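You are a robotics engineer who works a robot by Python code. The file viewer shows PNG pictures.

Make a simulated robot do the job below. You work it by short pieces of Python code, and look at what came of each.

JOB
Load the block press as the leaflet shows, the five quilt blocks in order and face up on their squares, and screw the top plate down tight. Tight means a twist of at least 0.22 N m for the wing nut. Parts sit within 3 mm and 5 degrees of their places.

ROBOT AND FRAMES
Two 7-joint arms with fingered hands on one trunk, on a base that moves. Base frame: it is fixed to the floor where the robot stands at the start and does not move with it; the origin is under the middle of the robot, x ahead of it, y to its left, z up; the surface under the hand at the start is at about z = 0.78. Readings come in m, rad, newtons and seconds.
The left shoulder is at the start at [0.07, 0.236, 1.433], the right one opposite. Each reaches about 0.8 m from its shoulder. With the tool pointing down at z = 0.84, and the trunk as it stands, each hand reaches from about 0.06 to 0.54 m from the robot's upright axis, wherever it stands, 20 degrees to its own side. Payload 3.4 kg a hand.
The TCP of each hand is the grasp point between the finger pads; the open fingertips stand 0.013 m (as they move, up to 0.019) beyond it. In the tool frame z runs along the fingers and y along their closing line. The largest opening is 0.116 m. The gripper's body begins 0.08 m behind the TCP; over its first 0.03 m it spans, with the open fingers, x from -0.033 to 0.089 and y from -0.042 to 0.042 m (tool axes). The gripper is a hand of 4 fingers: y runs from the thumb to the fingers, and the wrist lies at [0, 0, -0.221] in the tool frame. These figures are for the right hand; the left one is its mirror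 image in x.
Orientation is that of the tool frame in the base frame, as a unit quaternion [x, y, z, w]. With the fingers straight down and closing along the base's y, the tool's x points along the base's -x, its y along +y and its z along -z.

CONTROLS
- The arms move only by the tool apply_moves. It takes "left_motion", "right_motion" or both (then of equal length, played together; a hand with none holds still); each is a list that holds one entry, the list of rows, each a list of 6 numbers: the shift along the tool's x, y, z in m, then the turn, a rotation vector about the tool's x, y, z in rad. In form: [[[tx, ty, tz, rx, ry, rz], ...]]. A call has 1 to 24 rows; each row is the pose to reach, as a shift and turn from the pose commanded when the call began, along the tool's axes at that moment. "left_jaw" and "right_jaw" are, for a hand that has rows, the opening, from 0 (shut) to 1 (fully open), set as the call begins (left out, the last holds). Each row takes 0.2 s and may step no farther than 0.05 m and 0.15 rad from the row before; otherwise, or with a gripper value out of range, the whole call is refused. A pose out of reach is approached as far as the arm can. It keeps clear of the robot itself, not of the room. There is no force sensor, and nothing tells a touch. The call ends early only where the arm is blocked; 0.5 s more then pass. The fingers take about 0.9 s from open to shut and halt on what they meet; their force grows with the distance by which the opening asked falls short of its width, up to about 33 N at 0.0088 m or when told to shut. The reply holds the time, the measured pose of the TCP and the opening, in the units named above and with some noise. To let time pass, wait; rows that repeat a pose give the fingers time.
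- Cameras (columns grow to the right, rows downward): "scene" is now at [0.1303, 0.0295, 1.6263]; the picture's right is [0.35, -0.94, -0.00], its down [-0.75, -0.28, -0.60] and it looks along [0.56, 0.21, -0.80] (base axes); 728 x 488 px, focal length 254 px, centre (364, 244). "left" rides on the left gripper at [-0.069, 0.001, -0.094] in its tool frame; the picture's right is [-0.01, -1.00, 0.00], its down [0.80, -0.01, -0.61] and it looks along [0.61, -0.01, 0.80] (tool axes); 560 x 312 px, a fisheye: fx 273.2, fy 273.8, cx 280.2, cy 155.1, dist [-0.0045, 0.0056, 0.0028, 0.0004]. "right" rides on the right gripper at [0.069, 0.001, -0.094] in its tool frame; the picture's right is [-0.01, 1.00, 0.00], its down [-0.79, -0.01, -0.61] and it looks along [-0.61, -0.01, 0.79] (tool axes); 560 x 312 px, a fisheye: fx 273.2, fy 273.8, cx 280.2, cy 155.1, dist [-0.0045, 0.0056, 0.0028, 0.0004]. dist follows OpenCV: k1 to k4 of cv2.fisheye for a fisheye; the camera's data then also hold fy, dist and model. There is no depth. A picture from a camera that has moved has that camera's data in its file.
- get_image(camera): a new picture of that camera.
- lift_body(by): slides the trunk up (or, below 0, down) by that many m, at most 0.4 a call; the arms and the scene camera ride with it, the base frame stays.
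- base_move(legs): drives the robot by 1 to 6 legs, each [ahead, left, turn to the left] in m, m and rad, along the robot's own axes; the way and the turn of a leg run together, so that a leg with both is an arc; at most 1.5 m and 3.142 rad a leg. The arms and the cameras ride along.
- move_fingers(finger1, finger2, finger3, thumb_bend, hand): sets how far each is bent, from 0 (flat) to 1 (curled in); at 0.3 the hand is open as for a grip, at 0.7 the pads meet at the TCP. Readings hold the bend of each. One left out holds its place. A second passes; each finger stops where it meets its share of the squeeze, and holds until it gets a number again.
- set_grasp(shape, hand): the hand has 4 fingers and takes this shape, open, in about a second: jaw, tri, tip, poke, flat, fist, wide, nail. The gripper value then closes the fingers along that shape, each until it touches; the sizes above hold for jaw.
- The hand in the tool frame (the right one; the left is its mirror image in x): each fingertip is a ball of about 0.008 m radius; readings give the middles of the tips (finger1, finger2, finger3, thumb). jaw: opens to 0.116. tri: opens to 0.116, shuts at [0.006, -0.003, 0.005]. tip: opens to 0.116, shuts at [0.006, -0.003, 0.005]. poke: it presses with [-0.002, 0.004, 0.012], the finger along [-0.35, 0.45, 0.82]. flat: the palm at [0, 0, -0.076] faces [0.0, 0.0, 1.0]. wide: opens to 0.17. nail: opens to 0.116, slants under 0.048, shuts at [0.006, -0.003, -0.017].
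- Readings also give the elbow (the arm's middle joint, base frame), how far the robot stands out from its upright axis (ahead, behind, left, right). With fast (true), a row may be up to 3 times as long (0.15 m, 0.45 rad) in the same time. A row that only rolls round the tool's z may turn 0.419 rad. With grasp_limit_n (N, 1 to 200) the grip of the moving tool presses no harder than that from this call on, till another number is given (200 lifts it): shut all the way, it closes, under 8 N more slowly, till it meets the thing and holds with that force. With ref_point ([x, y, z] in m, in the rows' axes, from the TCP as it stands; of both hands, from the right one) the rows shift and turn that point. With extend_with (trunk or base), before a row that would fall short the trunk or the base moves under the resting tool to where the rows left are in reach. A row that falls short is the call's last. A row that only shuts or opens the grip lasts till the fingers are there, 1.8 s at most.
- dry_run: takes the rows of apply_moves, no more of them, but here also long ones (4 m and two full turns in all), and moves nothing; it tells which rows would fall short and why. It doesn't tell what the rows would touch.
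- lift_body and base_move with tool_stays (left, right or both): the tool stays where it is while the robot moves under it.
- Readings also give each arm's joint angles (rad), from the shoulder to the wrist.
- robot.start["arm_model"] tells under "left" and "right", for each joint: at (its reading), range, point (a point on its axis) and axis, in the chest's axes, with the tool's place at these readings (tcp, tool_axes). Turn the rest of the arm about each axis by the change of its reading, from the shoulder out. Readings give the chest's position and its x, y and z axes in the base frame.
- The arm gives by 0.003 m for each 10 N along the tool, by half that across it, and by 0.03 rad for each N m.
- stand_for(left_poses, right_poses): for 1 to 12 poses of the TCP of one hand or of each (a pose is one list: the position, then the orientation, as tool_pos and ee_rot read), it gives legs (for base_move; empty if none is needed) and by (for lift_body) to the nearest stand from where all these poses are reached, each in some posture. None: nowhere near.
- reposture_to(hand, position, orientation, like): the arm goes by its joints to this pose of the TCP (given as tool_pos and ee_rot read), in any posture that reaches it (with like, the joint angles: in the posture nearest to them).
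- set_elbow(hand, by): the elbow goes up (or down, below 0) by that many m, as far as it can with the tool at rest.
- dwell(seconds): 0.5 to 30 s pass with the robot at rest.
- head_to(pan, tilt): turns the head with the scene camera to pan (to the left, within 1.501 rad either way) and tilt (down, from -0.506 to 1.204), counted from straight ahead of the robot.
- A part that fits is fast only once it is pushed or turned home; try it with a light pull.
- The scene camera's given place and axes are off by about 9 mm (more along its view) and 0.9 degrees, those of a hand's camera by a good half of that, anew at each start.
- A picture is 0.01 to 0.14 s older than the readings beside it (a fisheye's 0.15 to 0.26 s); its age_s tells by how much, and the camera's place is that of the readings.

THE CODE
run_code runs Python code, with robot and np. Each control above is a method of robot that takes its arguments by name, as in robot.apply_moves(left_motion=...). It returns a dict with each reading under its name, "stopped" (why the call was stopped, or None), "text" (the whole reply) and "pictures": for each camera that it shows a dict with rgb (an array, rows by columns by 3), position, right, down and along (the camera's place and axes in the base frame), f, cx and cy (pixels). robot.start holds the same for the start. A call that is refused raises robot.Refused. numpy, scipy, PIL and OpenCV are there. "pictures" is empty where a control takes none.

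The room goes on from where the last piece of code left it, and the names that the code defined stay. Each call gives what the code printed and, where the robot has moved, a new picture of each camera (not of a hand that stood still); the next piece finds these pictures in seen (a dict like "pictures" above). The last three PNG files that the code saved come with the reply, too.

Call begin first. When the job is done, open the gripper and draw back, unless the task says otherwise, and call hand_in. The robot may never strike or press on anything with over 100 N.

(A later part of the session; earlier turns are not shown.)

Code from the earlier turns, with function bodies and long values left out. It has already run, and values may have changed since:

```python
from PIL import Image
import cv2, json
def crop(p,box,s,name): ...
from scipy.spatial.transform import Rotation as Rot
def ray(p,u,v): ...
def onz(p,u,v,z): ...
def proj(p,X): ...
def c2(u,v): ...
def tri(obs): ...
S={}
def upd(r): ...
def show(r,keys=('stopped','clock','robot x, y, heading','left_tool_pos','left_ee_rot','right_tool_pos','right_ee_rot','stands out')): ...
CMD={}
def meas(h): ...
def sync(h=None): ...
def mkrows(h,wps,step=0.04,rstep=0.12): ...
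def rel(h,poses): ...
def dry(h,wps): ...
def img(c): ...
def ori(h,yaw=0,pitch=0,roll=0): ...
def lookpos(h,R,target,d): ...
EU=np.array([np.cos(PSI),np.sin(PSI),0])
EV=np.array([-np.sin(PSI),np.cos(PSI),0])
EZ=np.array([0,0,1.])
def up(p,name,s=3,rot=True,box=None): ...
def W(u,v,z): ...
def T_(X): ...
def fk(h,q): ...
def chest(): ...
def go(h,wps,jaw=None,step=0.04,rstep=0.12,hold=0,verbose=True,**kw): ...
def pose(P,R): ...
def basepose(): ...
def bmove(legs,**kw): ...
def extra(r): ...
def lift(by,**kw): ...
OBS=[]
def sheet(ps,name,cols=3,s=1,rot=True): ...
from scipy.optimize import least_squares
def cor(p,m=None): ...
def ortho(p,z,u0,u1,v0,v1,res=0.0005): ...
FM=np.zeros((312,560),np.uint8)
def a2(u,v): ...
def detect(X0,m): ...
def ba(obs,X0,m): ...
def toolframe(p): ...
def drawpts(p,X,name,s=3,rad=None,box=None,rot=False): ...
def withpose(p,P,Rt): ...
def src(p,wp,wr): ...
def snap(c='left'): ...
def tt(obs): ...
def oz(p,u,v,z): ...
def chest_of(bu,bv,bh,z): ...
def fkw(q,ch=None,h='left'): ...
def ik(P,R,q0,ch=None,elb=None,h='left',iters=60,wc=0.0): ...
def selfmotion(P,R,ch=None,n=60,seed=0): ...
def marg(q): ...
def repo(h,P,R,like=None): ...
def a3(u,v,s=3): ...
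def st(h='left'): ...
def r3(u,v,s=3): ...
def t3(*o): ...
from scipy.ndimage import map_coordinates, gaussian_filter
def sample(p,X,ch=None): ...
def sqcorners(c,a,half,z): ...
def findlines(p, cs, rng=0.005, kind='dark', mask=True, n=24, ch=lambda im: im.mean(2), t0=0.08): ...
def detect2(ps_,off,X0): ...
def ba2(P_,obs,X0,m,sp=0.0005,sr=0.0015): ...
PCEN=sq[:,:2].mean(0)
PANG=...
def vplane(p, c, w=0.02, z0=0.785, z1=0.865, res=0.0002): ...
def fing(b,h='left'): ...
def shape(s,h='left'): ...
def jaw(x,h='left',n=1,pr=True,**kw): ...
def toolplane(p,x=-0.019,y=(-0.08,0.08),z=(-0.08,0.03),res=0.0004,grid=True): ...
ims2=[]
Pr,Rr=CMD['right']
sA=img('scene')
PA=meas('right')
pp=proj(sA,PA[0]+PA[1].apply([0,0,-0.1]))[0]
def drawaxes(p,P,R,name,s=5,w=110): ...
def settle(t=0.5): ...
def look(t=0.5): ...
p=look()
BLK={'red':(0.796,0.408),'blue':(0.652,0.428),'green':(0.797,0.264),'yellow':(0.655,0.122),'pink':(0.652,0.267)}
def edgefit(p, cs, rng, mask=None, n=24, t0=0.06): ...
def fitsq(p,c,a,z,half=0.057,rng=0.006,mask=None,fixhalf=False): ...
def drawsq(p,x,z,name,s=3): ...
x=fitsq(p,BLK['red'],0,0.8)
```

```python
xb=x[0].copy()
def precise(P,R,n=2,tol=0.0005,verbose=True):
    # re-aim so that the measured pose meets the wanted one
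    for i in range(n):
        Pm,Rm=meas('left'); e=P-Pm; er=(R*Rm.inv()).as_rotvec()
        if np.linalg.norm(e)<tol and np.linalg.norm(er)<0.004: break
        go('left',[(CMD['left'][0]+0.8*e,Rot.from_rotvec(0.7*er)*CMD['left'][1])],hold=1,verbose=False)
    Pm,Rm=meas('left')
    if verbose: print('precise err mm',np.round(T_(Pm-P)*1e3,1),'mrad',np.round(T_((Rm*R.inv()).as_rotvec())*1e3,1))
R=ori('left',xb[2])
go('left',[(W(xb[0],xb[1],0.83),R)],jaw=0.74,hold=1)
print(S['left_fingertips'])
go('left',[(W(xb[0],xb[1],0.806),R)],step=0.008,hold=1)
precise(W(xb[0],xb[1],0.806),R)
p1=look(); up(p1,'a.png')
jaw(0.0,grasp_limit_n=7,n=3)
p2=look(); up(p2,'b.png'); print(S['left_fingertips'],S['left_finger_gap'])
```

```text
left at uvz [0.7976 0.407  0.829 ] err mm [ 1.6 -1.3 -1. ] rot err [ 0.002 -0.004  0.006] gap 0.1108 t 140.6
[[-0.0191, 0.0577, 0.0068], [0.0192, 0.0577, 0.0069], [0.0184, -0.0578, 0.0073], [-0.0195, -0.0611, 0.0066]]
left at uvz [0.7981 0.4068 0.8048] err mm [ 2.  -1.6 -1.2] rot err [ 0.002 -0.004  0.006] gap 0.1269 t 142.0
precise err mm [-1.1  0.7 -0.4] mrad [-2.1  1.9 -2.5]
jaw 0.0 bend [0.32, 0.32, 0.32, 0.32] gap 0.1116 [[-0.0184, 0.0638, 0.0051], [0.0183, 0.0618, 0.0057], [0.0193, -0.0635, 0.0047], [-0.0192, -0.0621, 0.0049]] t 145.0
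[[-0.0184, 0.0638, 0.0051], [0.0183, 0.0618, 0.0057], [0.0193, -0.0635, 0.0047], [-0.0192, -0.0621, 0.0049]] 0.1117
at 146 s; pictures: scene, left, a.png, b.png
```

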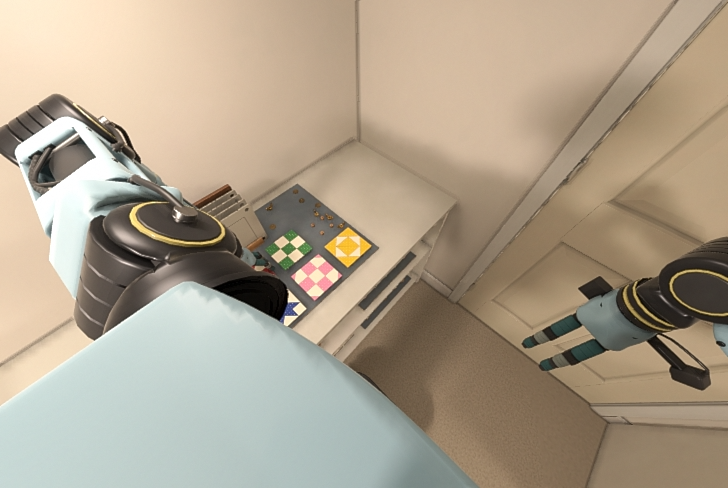

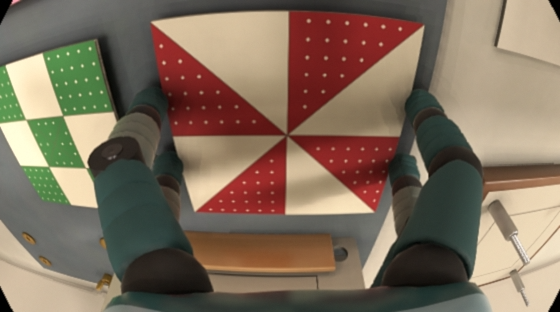

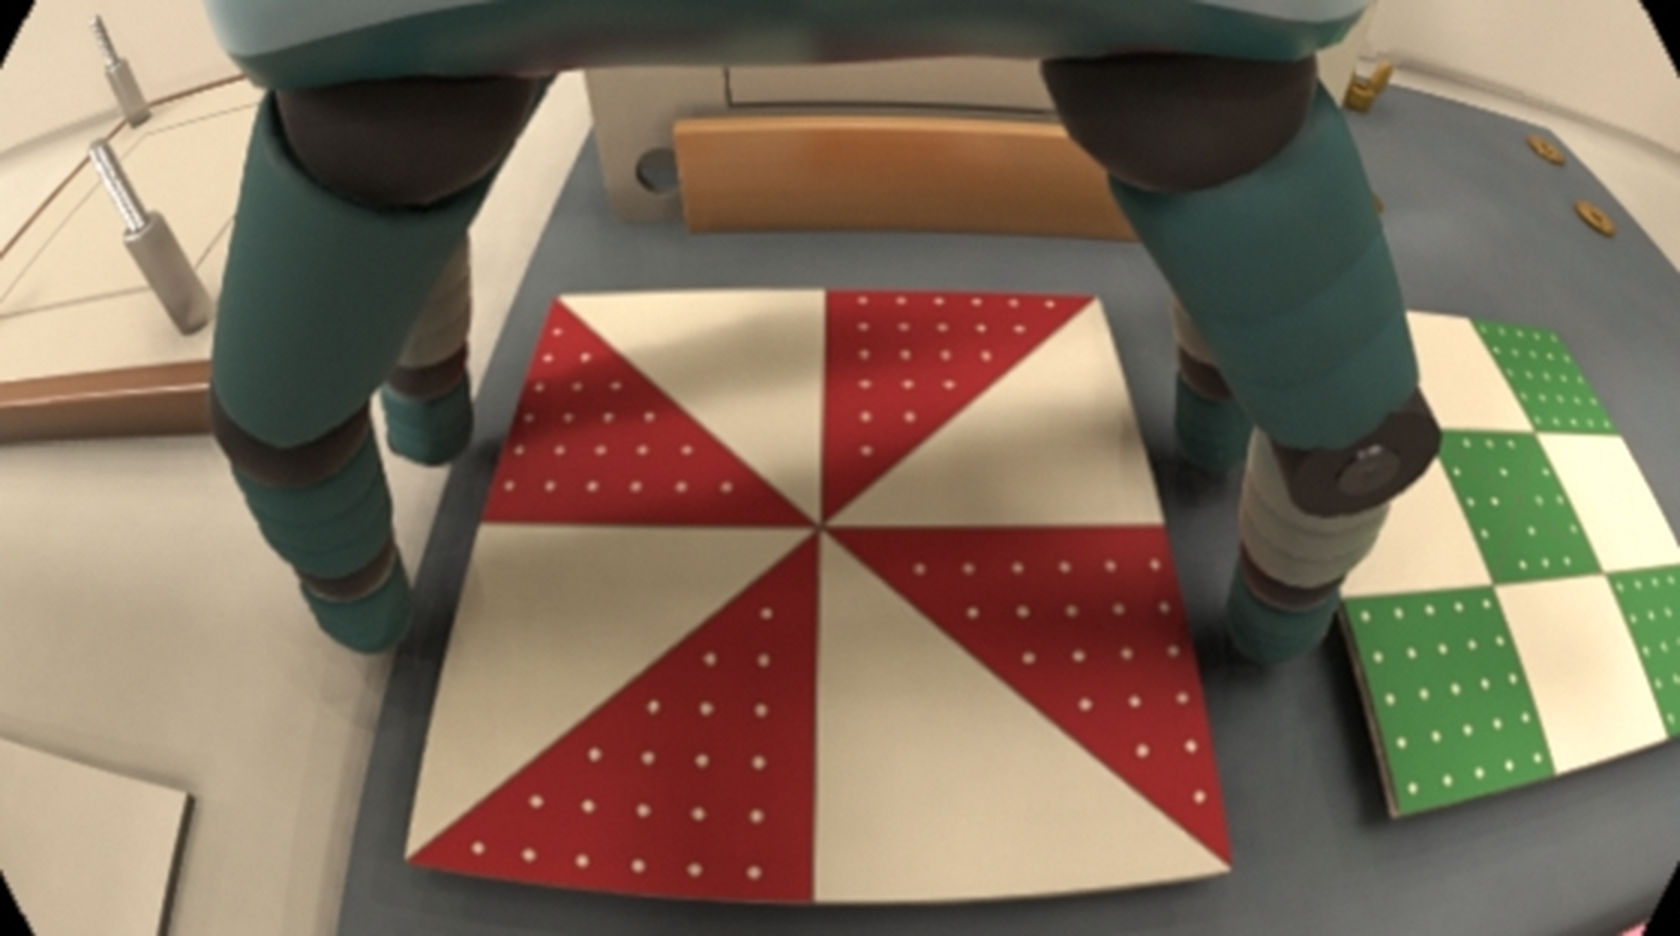

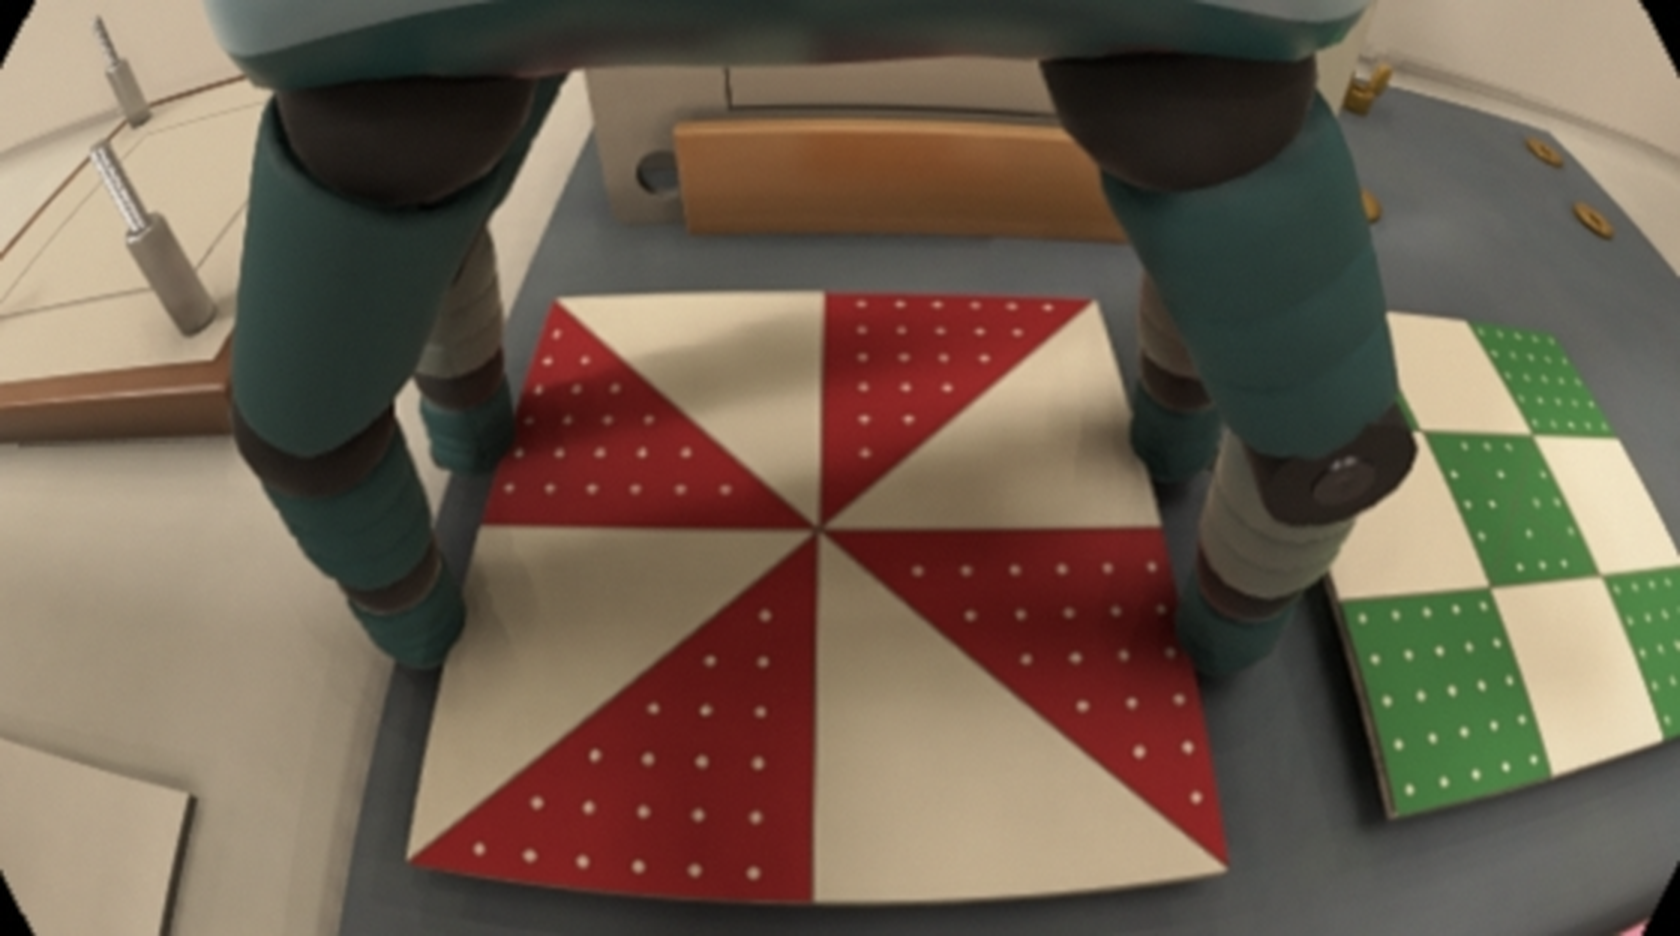

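```python
def inhand(p,z=0.006,mask=FM,c=(0,0),a=0,rng=0.004):
    # put the picture in a stand-in frame: tool straight down at the origin, then fit the square (u = tool x, v = -tool y)
    q=withpose(p,np.zeros(3),ori('left').as_matrix())
    x,n,e=fitsq(q,c,a,-z,rng=rng,mask=mask)
    return x,n,e,q
for p_ in (p1,p2): print(fitsq(p_,xb[:2],xb[2],0.8,mask=FM),inhand(p_)[:3])
go('left',[(W(xb[0]-0.002,xb[1],0.83),None)],step=0.008,hold=1)
p3=look(); print(inhand(p3)[:3],S['left_finger_gap']); up(p3,'a.png')
```

```text
(array([ 0.7955,  0.4086, -0.0188,  0.0571]), [24, 11, 24, 13], 0.12) (array([0.0006, 0.0002, 0.0016, 0.057 ]), [24, 11, 24, 13], 0.14)
(array([ 0.7958,  0.4082, -0.0171,  0.0571]), [24, 11, 24, 15], 0.17) (array([-0.    ,  0.0004,  0.0039,  0.0565]), [24, 11, 24, 14], 0.14)
left at uvz [0.7943 0.4088 0.8288] err mm [ 0.2  0.4 -1.2] rot err [-0.002  0.001 -0.   ] gap 0.09 t 147.0
(array([-0.0018, -0.0007,  0.0103,  0.0569]), [24, 10, 24, 13], 0.27) 0.0717
at 148 s; pictures: scene, left, a.png
```

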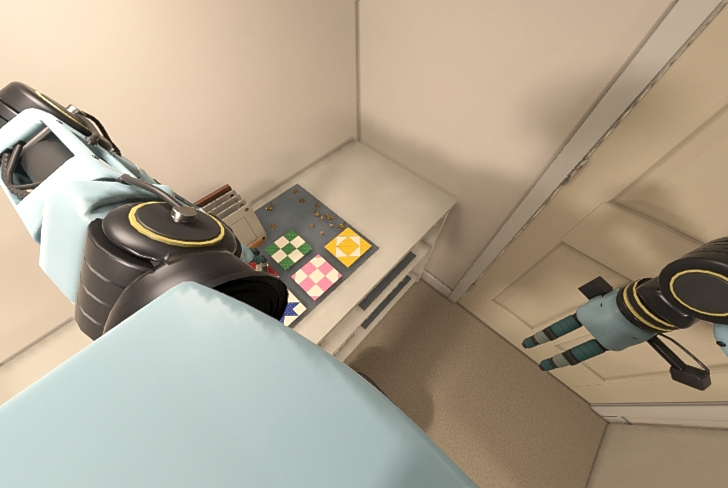

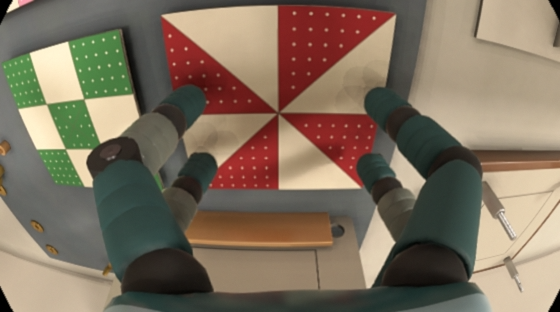

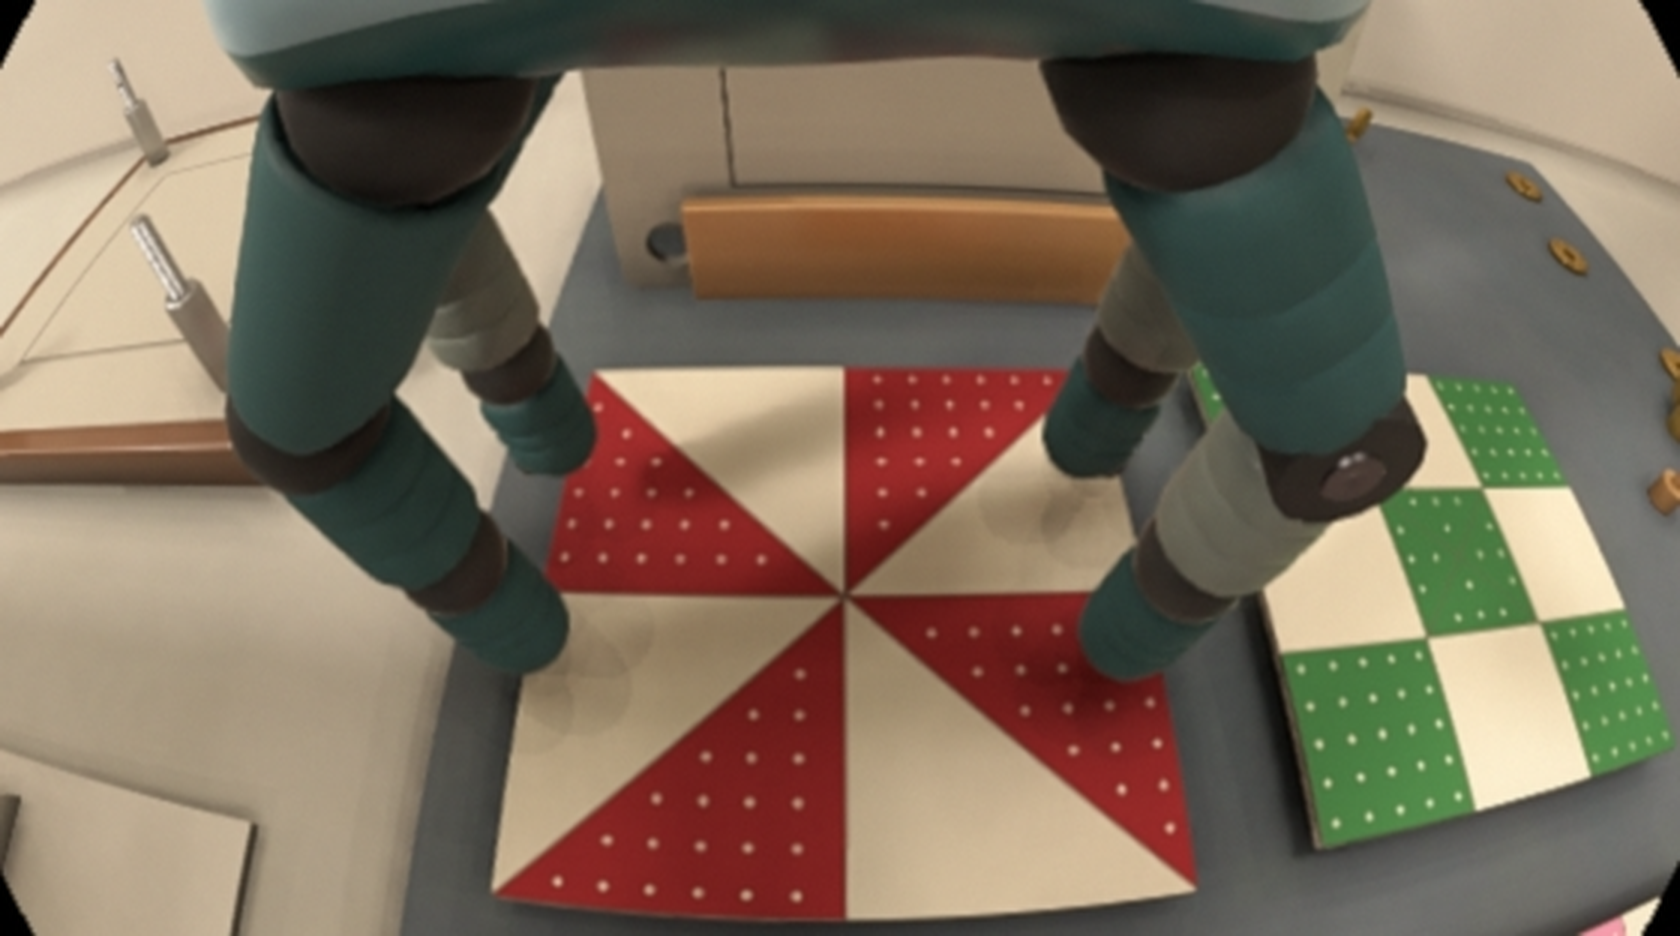

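```python
go('left',[(W(0.775,0.408,0.86),None)],jaw=0.74,hold=4,grasp_limit_n=200)
p=look(); x=fitsq(p,xb[:2],xb[2],0.8,mask=FM); print(x,S['left_finger_gap']); xb=x[0].copy()
R=ori('left',xb[2])
go('left',[(W(xb[0],xb[1],0.83),R),(W(xb[0],xb[1],0.808),R,0.01)],hold=1)
precise(W(xb[0],xb[1],0.808),R)
for k in range(10):
    go('left',[(CMD['left'][0]-[0,0,0.0012],None)],hold=1,verbose=False)
    t=np.array(S['left_fingertips']); e=S['left_tool_pos'][2]-CMD['left'][0][2]
    print(round(CMD['left'][0][2],4),S['left_tool_pos'][2],round(e*1e3,1),t[:,2],t[:,1])
    if k==0: e0=e
    if e-e0>0.0015: break
```

```text
left at uvz [0.7766 0.4068 0.8599] err mm [ 1.6 -1.2 -0.1] rot err [-0.002  0.001 -0.   ] gap 0.1267 t 151.2
(array([ 0.7956,  0.4027, -0.0129,  0.0571]), [24, 24, 24, 24], 0.13) 0.1263
left at uvz [0.7962 0.4038 0.807 ] err mm [ 0.6  1.1 -1. ] rot err [ 0.004 -0.002 -0.   ] gap 0.1259 t 153.1
precise err mm [-0.1 -1.3  0.8] mrad [-0.1  4.  -0.1]
0.8086 0.8081 -0.5 [0.0013 0.0029 0.0021 0.0009] [ 0.071   0.0715 -0.071  -0.0705]
0.8074 0.8064 -1.0 [0.0013 0.0029 0.0021 0.0009] [ 0.071   0.0715 -0.071  -0.0705]
0.8062 0.8059 -0.3 [0.0013 0.0029 0.0021 0.0009] [ 0.071   0.0715 -0.071  -0.0705]
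0.805 0.803 -2.0 [0.0013 0.0029 0.0021 0.0009] [ 0.071   0.0715 -0.071  -0.0705]
0.8038 0.8029 -0.9 [0.0013 0.0029 0.0021 0.0009] [ 0.071   0.0715 -0.071  -0.0705]
0.8026 0.8024 -0.2 [0.0013 0.0029 0.0021 0.0009] [ 0.071   0.0715 -0.071  -0.0705]
0.8014 0.8008 -0.6 [0.0013 0.0029 0.0021 0.0009] [ 0.071   0.0715 -0.071  -0.0705]
0.8002 0.7996 -0.6 [0.0013 0.0029 0.0021 0.0009] [ 0.071   0.0715 -0.071  -0.0705]
0.799 0.7969 -2.1 [0.0013 0.0029 0.0021 0.0009] [ 0.071   0.0715 -0.071  -0.0705]
0.7978 0.7971 -0.7 [0.0013 0.0029 0.0021 0.0009] [ 0.071   0.0715 -0.071  -0.0705]
at 161 s; pictures: scene, left
```

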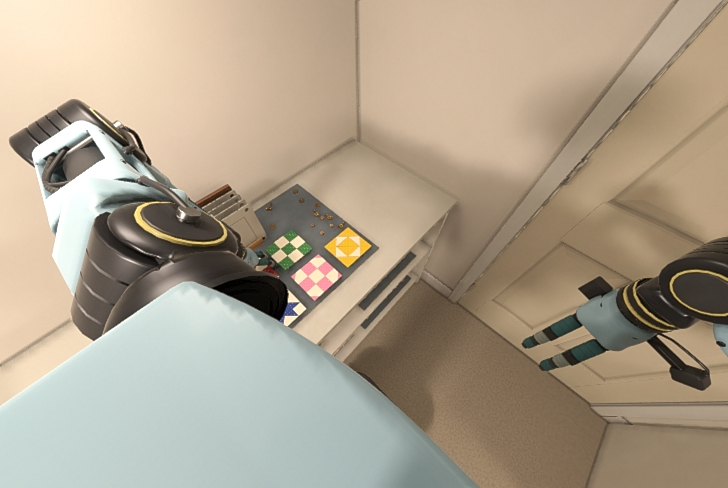

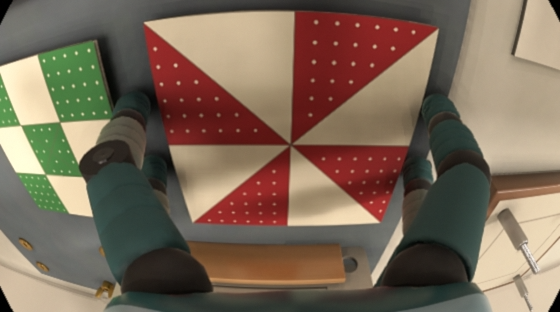

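```python
t0=np.array(S['left_fingertips'])
for k in range(8):
    go('left',[(CMD['left'][0]-[0,0,0.001],None)],hold=1,verbose=False)
    t=np.array(S['left_fingertips']); e=S['left_tool_pos'][2]-CMD['left'][0][2]
    print(round(CMD['left'][0][2],4),S['left_tool_pos'][2],round(e*1e3,1),t[:,2],t[:,1],S['left_finger_gap'])
    if np.abs(t-t0).max()>1e-5: break
p=look(); up(p,'a.png'); print(inhand(p,z=S['left_tool_pos'][2]-0.8)[:3])
```

```text
0.7968 0.7989 2.1 [0.0056 0.0049 0.0054 0.004 ] [ 0.064   0.0651 -0.0655 -0.0655] 0.1116
(array([-0.0005,  0.0005, -0.0041,  0.057 ]), [24, 7, 24, 10], 0.11)
at 163 s; pictures: scene, left, a.png
```

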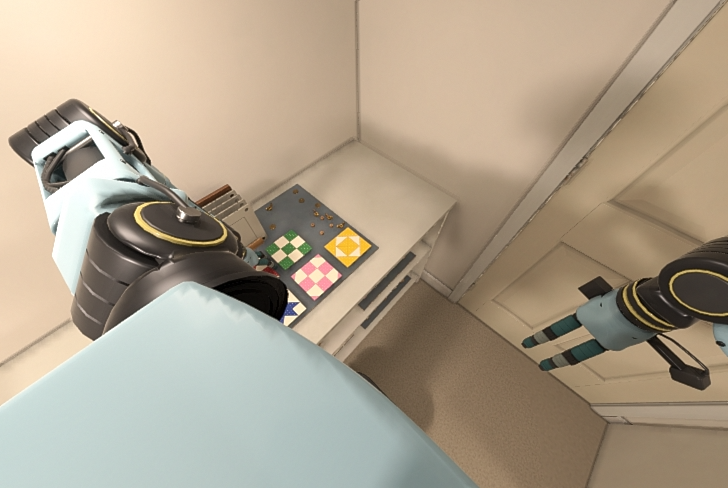

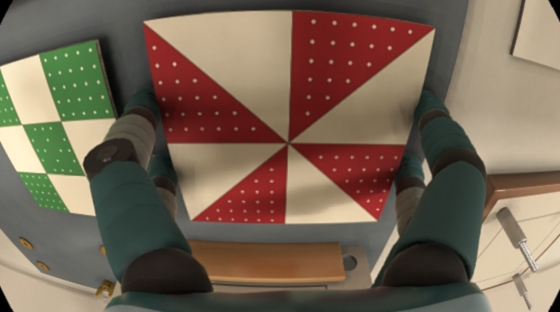

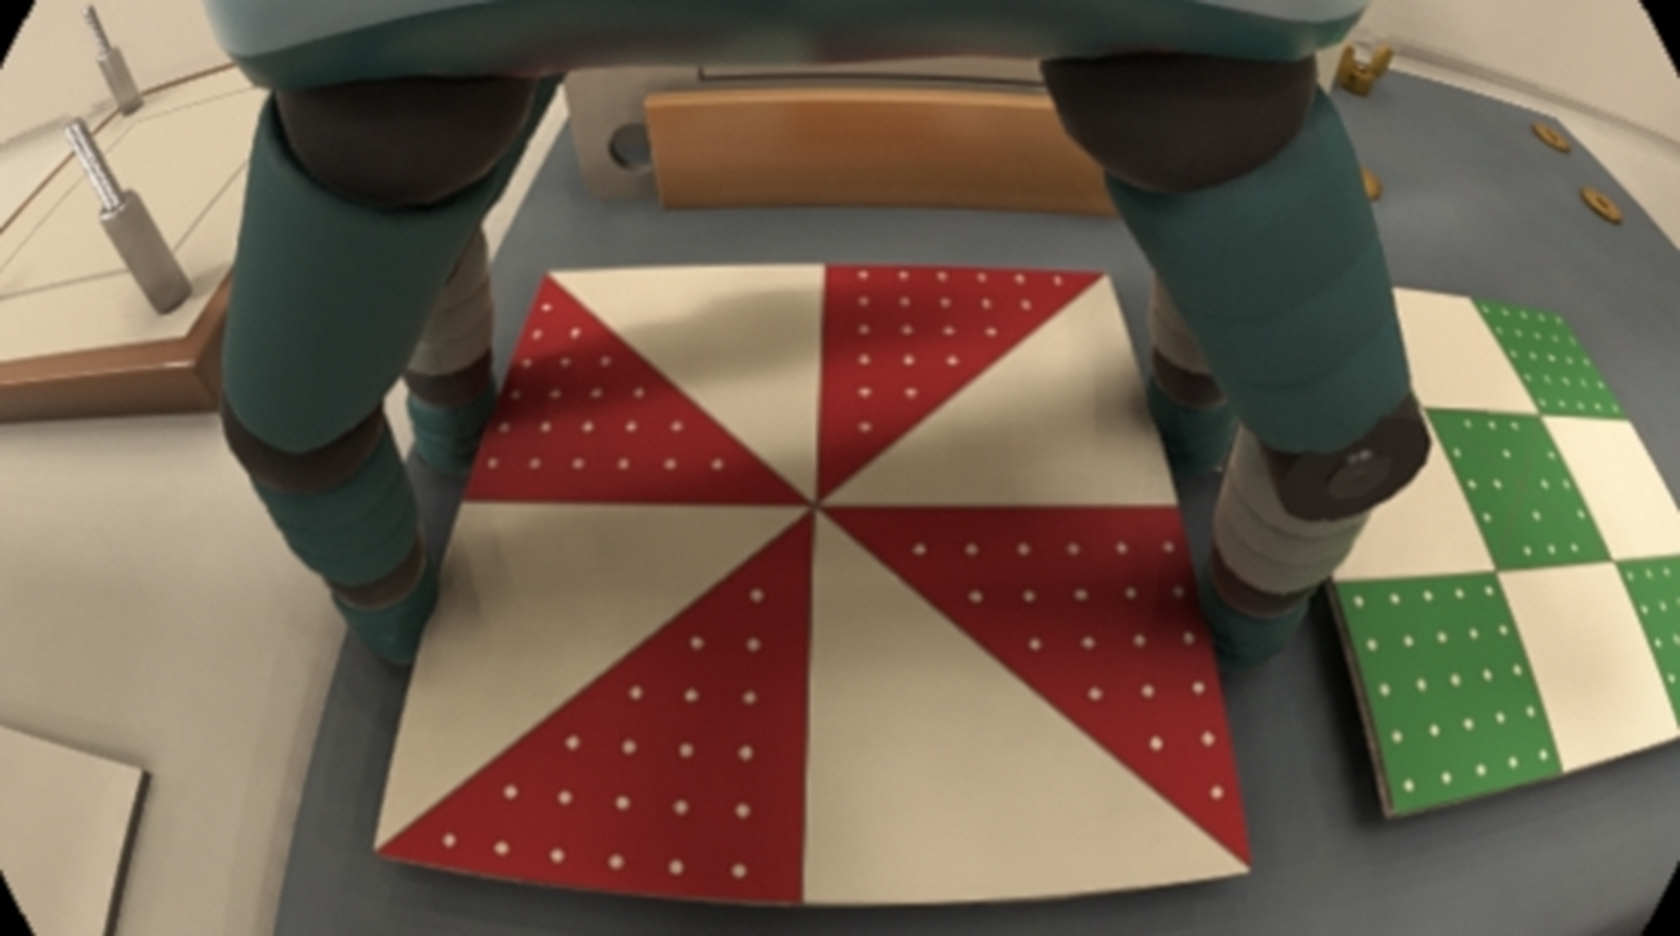

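```python
print(S['left_fingertips'],S['left_bend'])
go('left',[(CMD['left'][0]+[0,0,0.0055],None)],jaw=0.76,hold=5)
print(S['left_fingertips'],S['left_finger_gap'])
p=look(); x=fitsq(p,xb[:2],xb[2],0.8,mask=FM); print(x); print(inhand(p,z=0.0015)[:3])
jaw(0.655,n=4)
p=look(); print(S['left_fingertips'],S['left_finger_gap'],S['left_tool_pos'][2],inhand(p,z=0.0015)[:3])
go('left',[(CMD['left'][0]+W(-0.002,0,0.006),None)],step=0.003,hold=1)
p=look(); print(S['left_fingertips'],S['left_finger_gap'],S['left_tool_pos'][2],inhand(p,z=0.0015)[:3])
p=look(3); print(S['left_fingertips'],S['left_finger_gap'],S['left_tool_pos'][2],inhand(p,z=0.0015)[:3]); up(p,'a.png')
```

```text
[[-0.0187, 0.0648, 0.004], [0.0192, 0.0652, 0.0034], [0.0192, -0.0658, 0.0035], [-0.0192, -0.0655, 0.004]] [0.31, 0.31, 0.3, 0.32]
left at uvz [0.7943 0.4022 0.8005] err mm [-0.8 -0.  -1.8] rot err [0.001 0.001 0.005] gap 0.1313 t 164.2
[[-0.0189, 0.0718, 0.0019], [0.0189, 0.0728, 0.0008], [0.0186, -0.073, 0.0015], [-0.0193, -0.0729, 0.0007]] 0.1313
(array([ 0.7947,  0.4023, -0.0172,  0.0569]), [24, 8, 24, 11], 0.17)
(array([ 0.    ,  0.    , -0.0075,  0.0572]), [24, 8, 24, 11], 0.18)
jaw 0.655 bend [0.31, 0.31, 0.32, 0.32] gap 0.1116 [[-0.0189, 0.0654, 0.0052], [0.0183, 0.0657, 0.0053], [0.0197, -0.0634, 0.0059], [-0.0184, -0.0632, 0.0051]] t 166.4
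[[-0.0189, 0.0654, 0.0052], [0.0183, 0.0657, 0.0053], [0.0184, -0.065, 0.0049], [-0.0184, -0.0632, 0.0051]] 0.1122 0.8016 (array([-0.0001, -0.0002, -0.0032,  0.057 ]), [24, 7, 24, 12], 0.14)
left at uvz [0.7924 0.4017 0.8062] err mm [-0.7 -0.6 -2.1] rot err [0.001 0.001 0.005] gap 0.1123 t 168.2
[[-0.0183, 0.0639, 0.0043], [0.0197, 0.0638, 0.0042], [0.0191, -0.063, 0.005], [-0.019, -0.0633, 0.0054]] 0.1127 0.8063 (array([-0.0008, -0.    , -0.0015,  0.0565]), [24, 9, 24, 11], 0.17)
[[-0.0183, 0.0639, 0.0043], [0.0197, 0.0638, 0.0042], [0.0183, -0.0647, 0.0051], [-0.0197, -0.0643, 0.0043]] 0.112 0.8062 (array([-0.001 , -0.    , -0.0007,  0.0563]), [24, 10, 24, 11], 0.18)
at 172 s; pictures: scene, left, a.png
```

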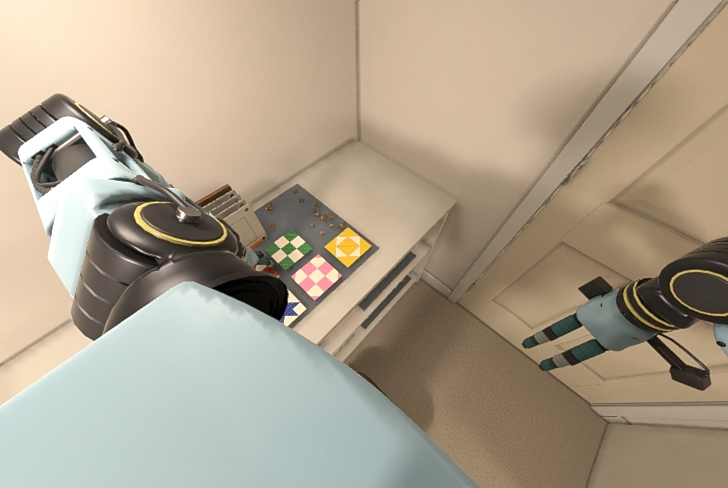

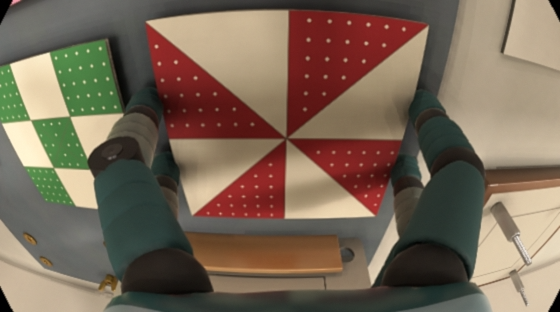

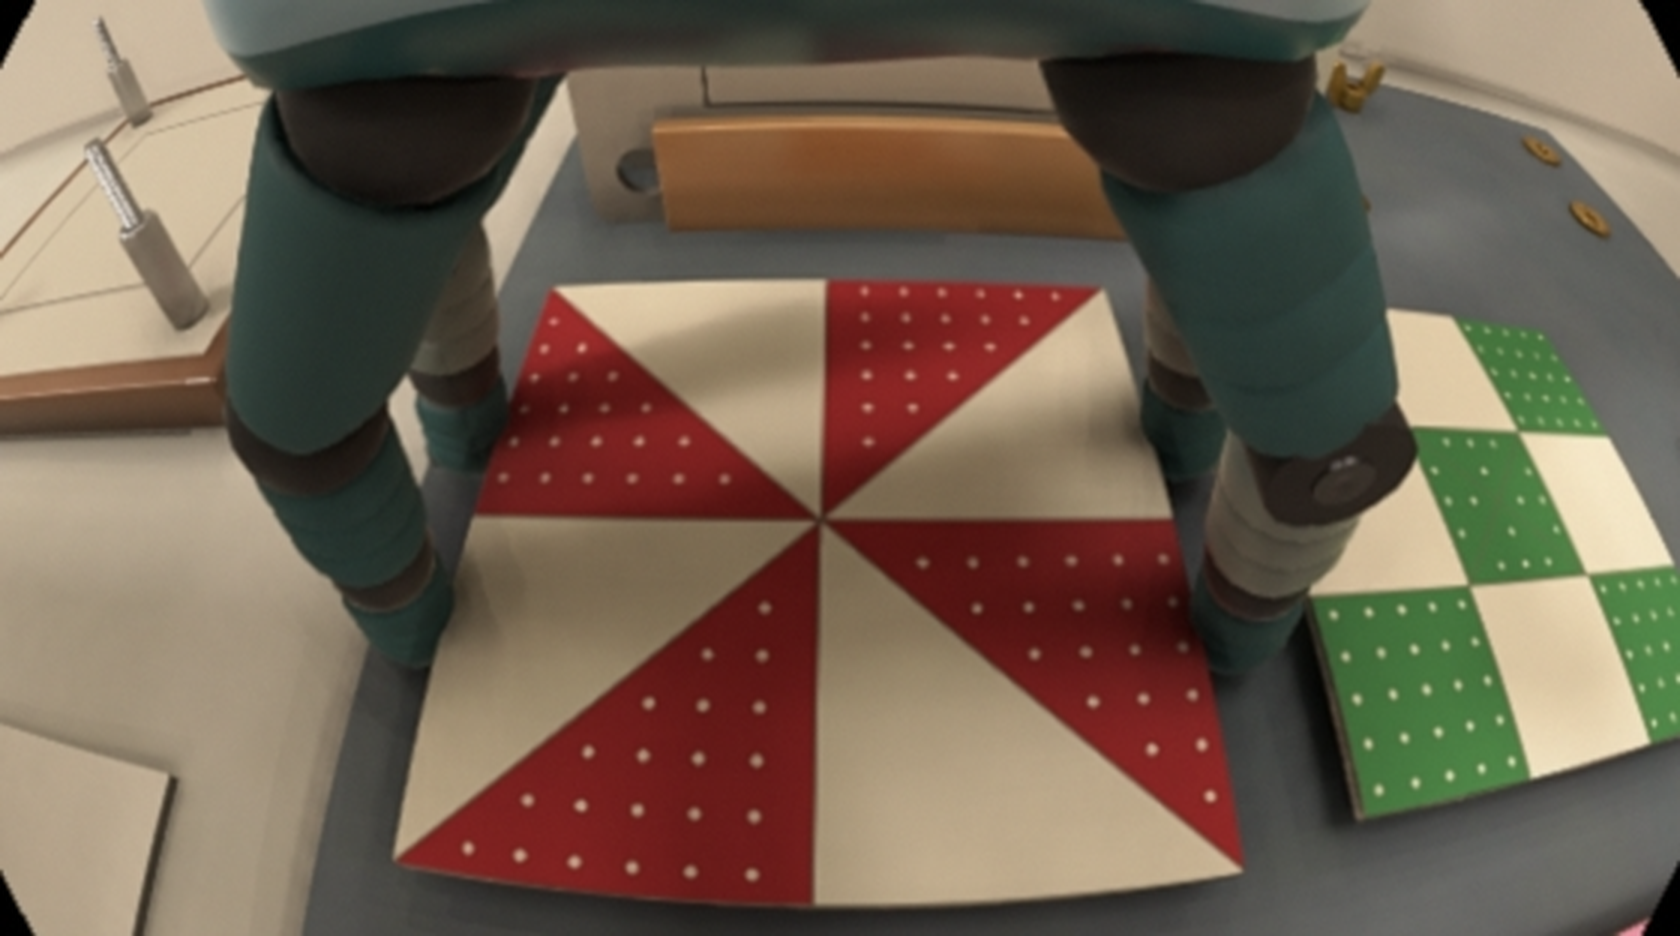

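```python
def inhand2(p,z=0.002,mask=FM):
    for i in range(2):
        x,n,e,q=inhand(p,z=z,mask=mask)
        hcam=cor(q)['position'][2]
        z=(hcam+z)*0.057/x[3]-hcam
    x,n,e,q=inhand(p,z=z,mask=mask)
    return np.r_[x[:3],z],e
print(inhand2(OBS[-3]),inhand2(OBS[-2]),inhand2(OBS[-1]))
for i in range(3):
    p=look(3); print(S['clock'],S['left_finger_gap'],inhand2(p))
```

```text
(array([-0.0002, -0.0002, -0.0032,  0.0014]), 0.14) (array([-0.0002, -0.    , -0.0018,  0.0024]), 0.2) (array([-0.0002,  0.    , -0.0011,  0.0028]), 0.18)
174.7 0.1117 (array([-0.0002, -0.0002,  0.002 ,  0.0044]), 0.16)
177.7 0.1128 (array([-0.0001,  0.0004, -0.0031,  0.0043]), 0.27)
180.7 0.1114 (array([-0.0001,  0.0006, -0.0055,  0.0047]), 0.17)
at 181 s; pictures: scene
```

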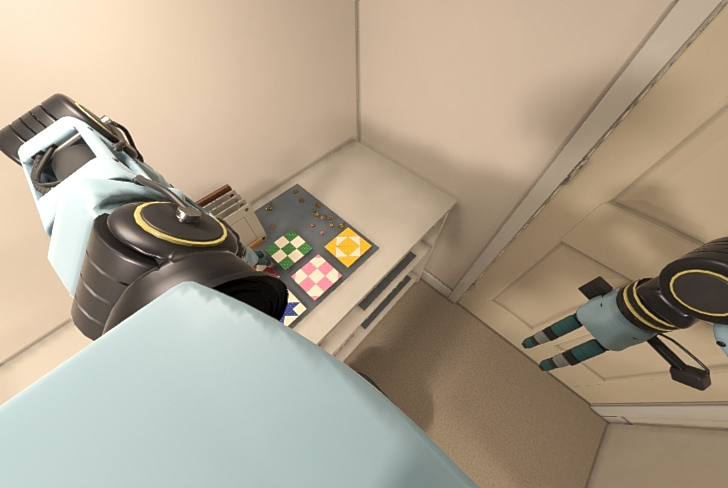

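```python
go('left',[(CMD['left'][0]+W(0,0,-0.002),None)],hold=1)
jaw(0.76,n=5)
p=look(); x=fitsq(p,xb[:2],xb[2],0.8,mask=FM); print(x); xb=x[0].copy(); R=ori('left',xb[2])
go('left',[(W(xb[0],xb[1],0.8008),R)],step=0.004,hold=1); precise(W(xb[0],xb[1],0.7997),R,n=1)
jaw(0.6,n=4,grasp_limit_n=3)
p=look(); print(S['clock'],S['left_finger_gap'],S['left_tool_pos'][2],inhand2(p,0))
go('left',[(CMD['left'][0]+W(-0.002,0,0.012),None)],step=0.004,hold=1)
for i in range(5):
    p=look(2 if i else 0.5); print(S['clock'],S['left_finger_gap'],S['left_tool_pos'][2],inhand2(p,0),np.array(S['left_fingertips'])[:,1])
```

```text
left at uvz [0.7935 0.4027 0.8045] err mm [ 0.4  0.4 -1.8] rot err [-0.001  0.001  0.005] gap 0.1111 t 181.8
jaw 0.76 bend [0.23, 0.23, 0.23, 0.3] gap 0.1267 [[-0.0188, 0.0734, 0.0014], [0.0186, 0.0724, 0.0011], [0.0187, -0.0728, 0.0009], [-0.0188, -0.0723, 0.0007]] t 183.6
(array([ 0.7931,  0.4021, -0.0057,  0.057 ]), [24, 10, 24, 13], 0.18)
left at uvz [0.7941 0.4028 0.8002] err mm [ 1.   0.8 -0.6] rot err [-0.002  0.002  0.005] gap 0.1267 t 184.8
precise err mm [-0.7 -0.2 -0.6] mrad [-2.1  1.9  2.7]
jaw 0.6 bend [0.31, 0.31, 0.31, 0.32] gap 0.1104 [[-0.0184, 0.0643, 0.0038], [0.019, 0.0639, 0.0043], [0.019, -0.065, 0.0038], [-0.0192, -0.0642, 0.003]] t 186.7
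187.2 0.1104 0.7991 (array([ 0.0004,  0.0002,  0.001 , -0.0002]), 0.19)
left at uvz [0.7906 0.4004 0.8096] err mm [ 0.3 -1.  -2.8] rot err [-0.004  0.003  0.006] gap 0.1113 t 188.4
188.9 0.1113 0.8097 (array([0.0004, 0.0002, 0.0011, 0.0003]), 0.14) [ 0.0644  0.0639 -0.0638 -0.0642]
190.9 0.1113 0.8097 (array([0.0004, 0.0002, 0.0007, 0.0003]), 0.13) [ 0.0644  0.0639 -0.0638 -0.0642]
192.9 0.1113 0.8097 (array([0.0005, 0.0002, 0.0006, 0.0003]), 0.12) [ 0.0644  0.0639 -0.0638 -0.0642]
194.9 0.1113 0.8097 (array([0.0004, 0.0002, 0.0008, 0.0003]), 0.12) [ 0.0644  0.0639 -0.0638 -0.0642]
196.9 0.1121 0.8097 (array([0.0004, 0.0001, 0.0018, 0.0003]), 0.13) [ 0.0651  0.0639 -0.0638 -0.0631]
at 197 s; pictures: scene, left
```

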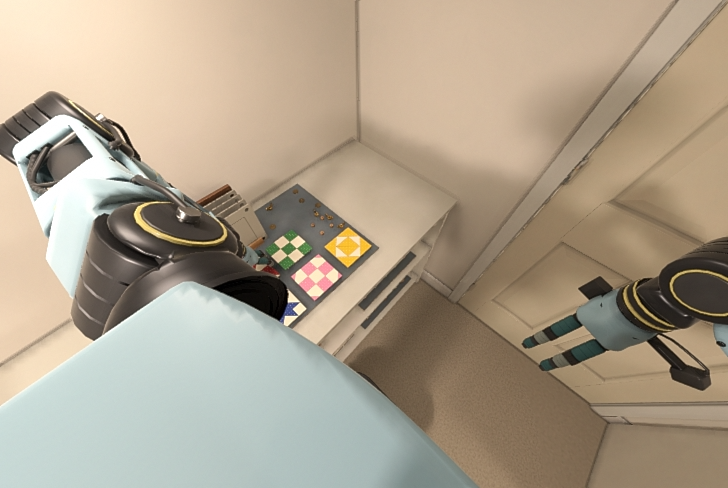

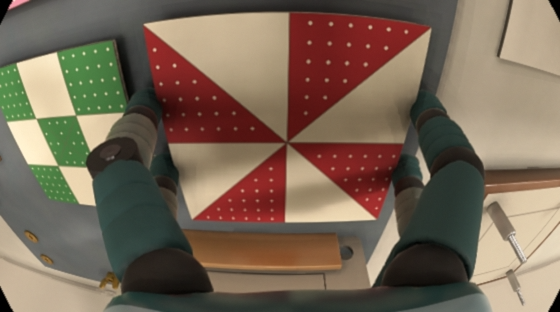

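```python
def target_for(ih,cen,ang,z):
    a=ang-ih[2]; c=np.array(cen)-Rot.from_euler('z',a).apply([ih[0],ih[1],0])[:2]
    return W(c[0],c[1],z),ori('left',a)
ih,_=inhand2(p,0)
go('left',[(W(0.795,0.402,0.84),None,0.01),(W(0.815,0.43,0.885),None),(W(0.825,0.54,0.885),None),(W(0.90,0.62,0.885),None)]+[target_for(ih,PCEN,PANG,0.885)],step=0.025,hold=1); st()
p=look(); print(inhand2(p,0),S['left_finger_gap'])
def postpts(zs=(0.83,0.854),half=0.075,cen=None,ang=None):
    return np.array([W(*x) for z in zs for x in sqcorners(PCEN if cen is None else cen,PANG if ang is None else ang,half,z)])
drawpts(p,postpts(),'a.png',rot=True)
```

```text
left at uvz [0.9312 0.6426 0.8831] err mm [-0.9 -0.2 -1.9] rot err [-0.     0.002  0.002] gap 0.1121 t 201.1
q [1.604, 2.32, -2.525, 1.047, 2.14, -0.789, -1.496] elbow [0.7027 0.6388 1.3104] chest z 1.3373
(array([ 0.0009, -0.0002,  0.0067,  0.0011]), 0.14) 0.1121
at 202 s; pictures: scene, left, a.png
```

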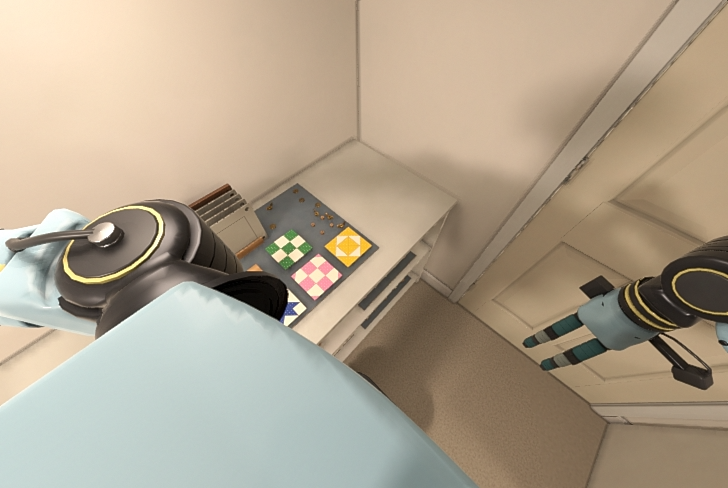

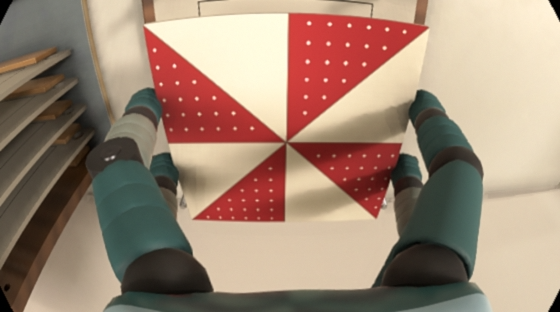

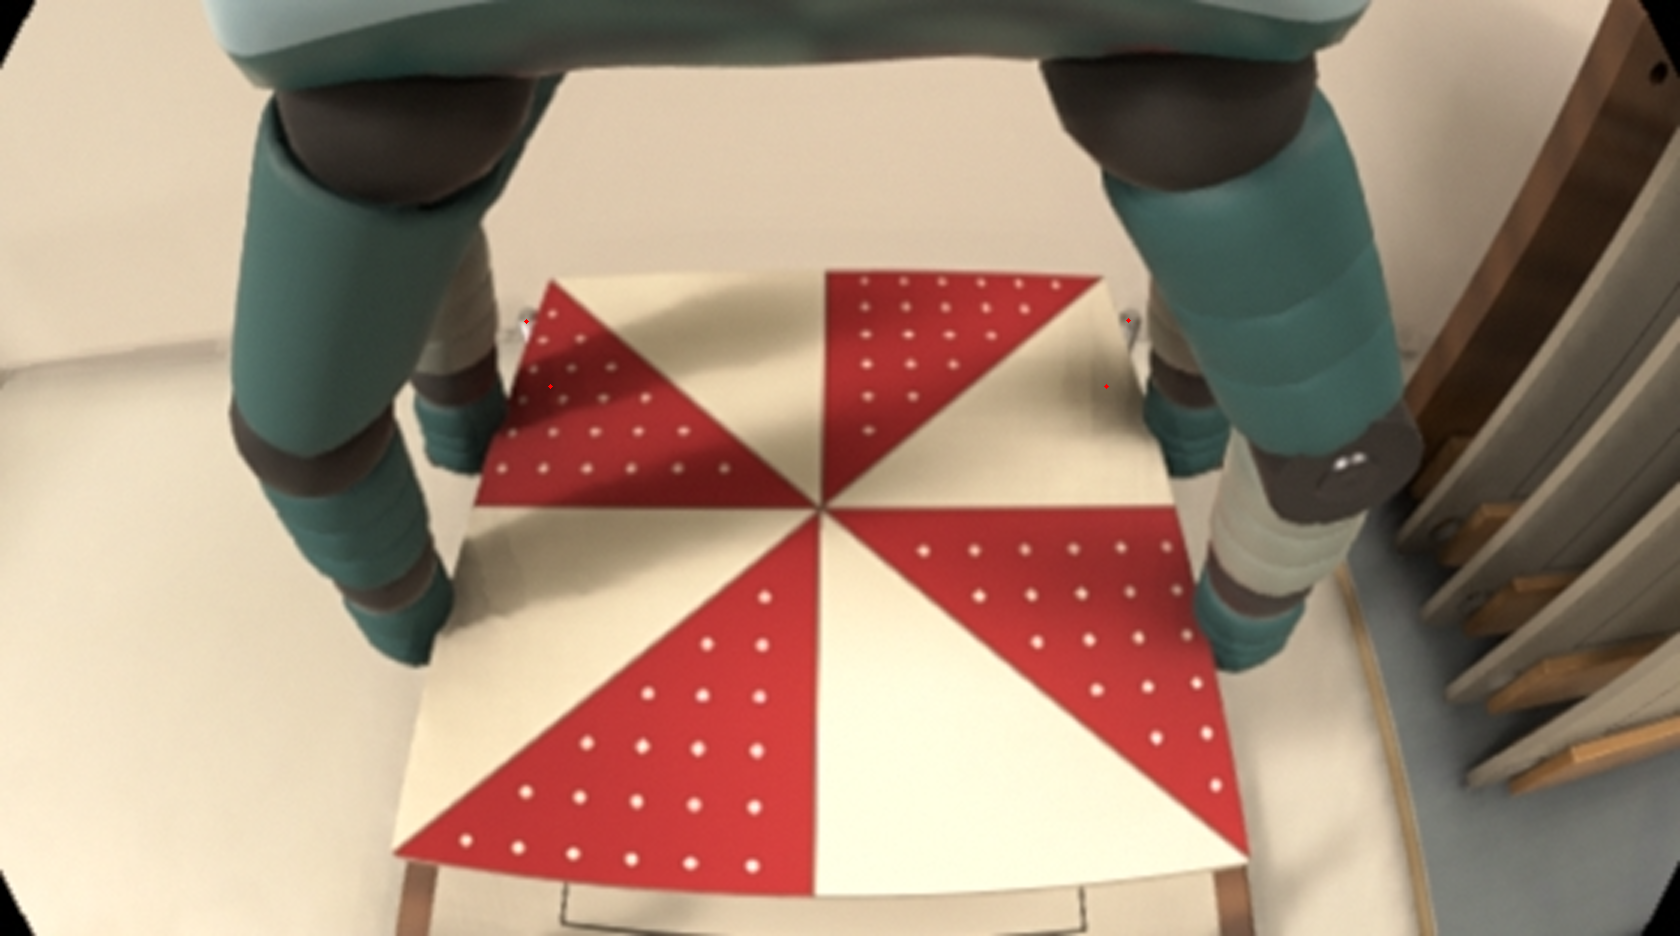

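```python
lift(-0.04,tool_stays='left'); st()
ih,_=inhand2(look(),0); print(ih)
P,R=target_for(ih,PCEN,PANG,0.8135)
go('left',[(P+[0,0,0.01],R)],step=0.015,hold=1); st()
go('left',[(P+[0,0,0.001],R)],step=0.005,hold=1)
precise(P,R)
p=look(); print(inhand2(p,0),S['left_fingertips'])
drawpts(p,np.r_[postpts(),[W(*c) for c in sqcorners(PCEN,PANG,0.0576,0.8)]],'a.png',rot=True)
```

```text
chest [0.2547 0.5405 1.3019]
q [1.436, 2.349, -2.403, 1.161, 2.164, -0.803, -1.47] elbow [0.7015 0.645  1.3052] chest z 1.3019
[ 0.0009 -0.0001  0.0069  0.0012]
left at uvz [0.9303 0.6428 0.8234] err mm [-1.3 -0.3 -0.1] rot err [-0.004  0.004 -0.001] gap 0.1121 t 204.8
q [1.765, 2.332, -2.578, 0.948, 2.054, -0.81, -1.515] elbow [0.7016 0.6382 1.245 ] chest z 1.3034
left at uvz [0.9298 0.6422 0.8137] err mm [-1.7 -0.8 -0.8] rot err [-0.004  0.004 -0.001] gap 0.1121 t 205.7
precise err mm [-0.4 -0.2  0.9] mrad [-2.2  5.9  7. ]
(array([0.0009, 0.0004, 0.0004, 0.0006]), 0.16) [[-0.0196, 0.0651, 0.0046], [0.019, 0.0639, 0.0043], [0.0186, -0.0638, 0.0039], [-0.0197, -0.0631, 0.0051]]
at 208 s; pictures: scene, right, left, a.png
```

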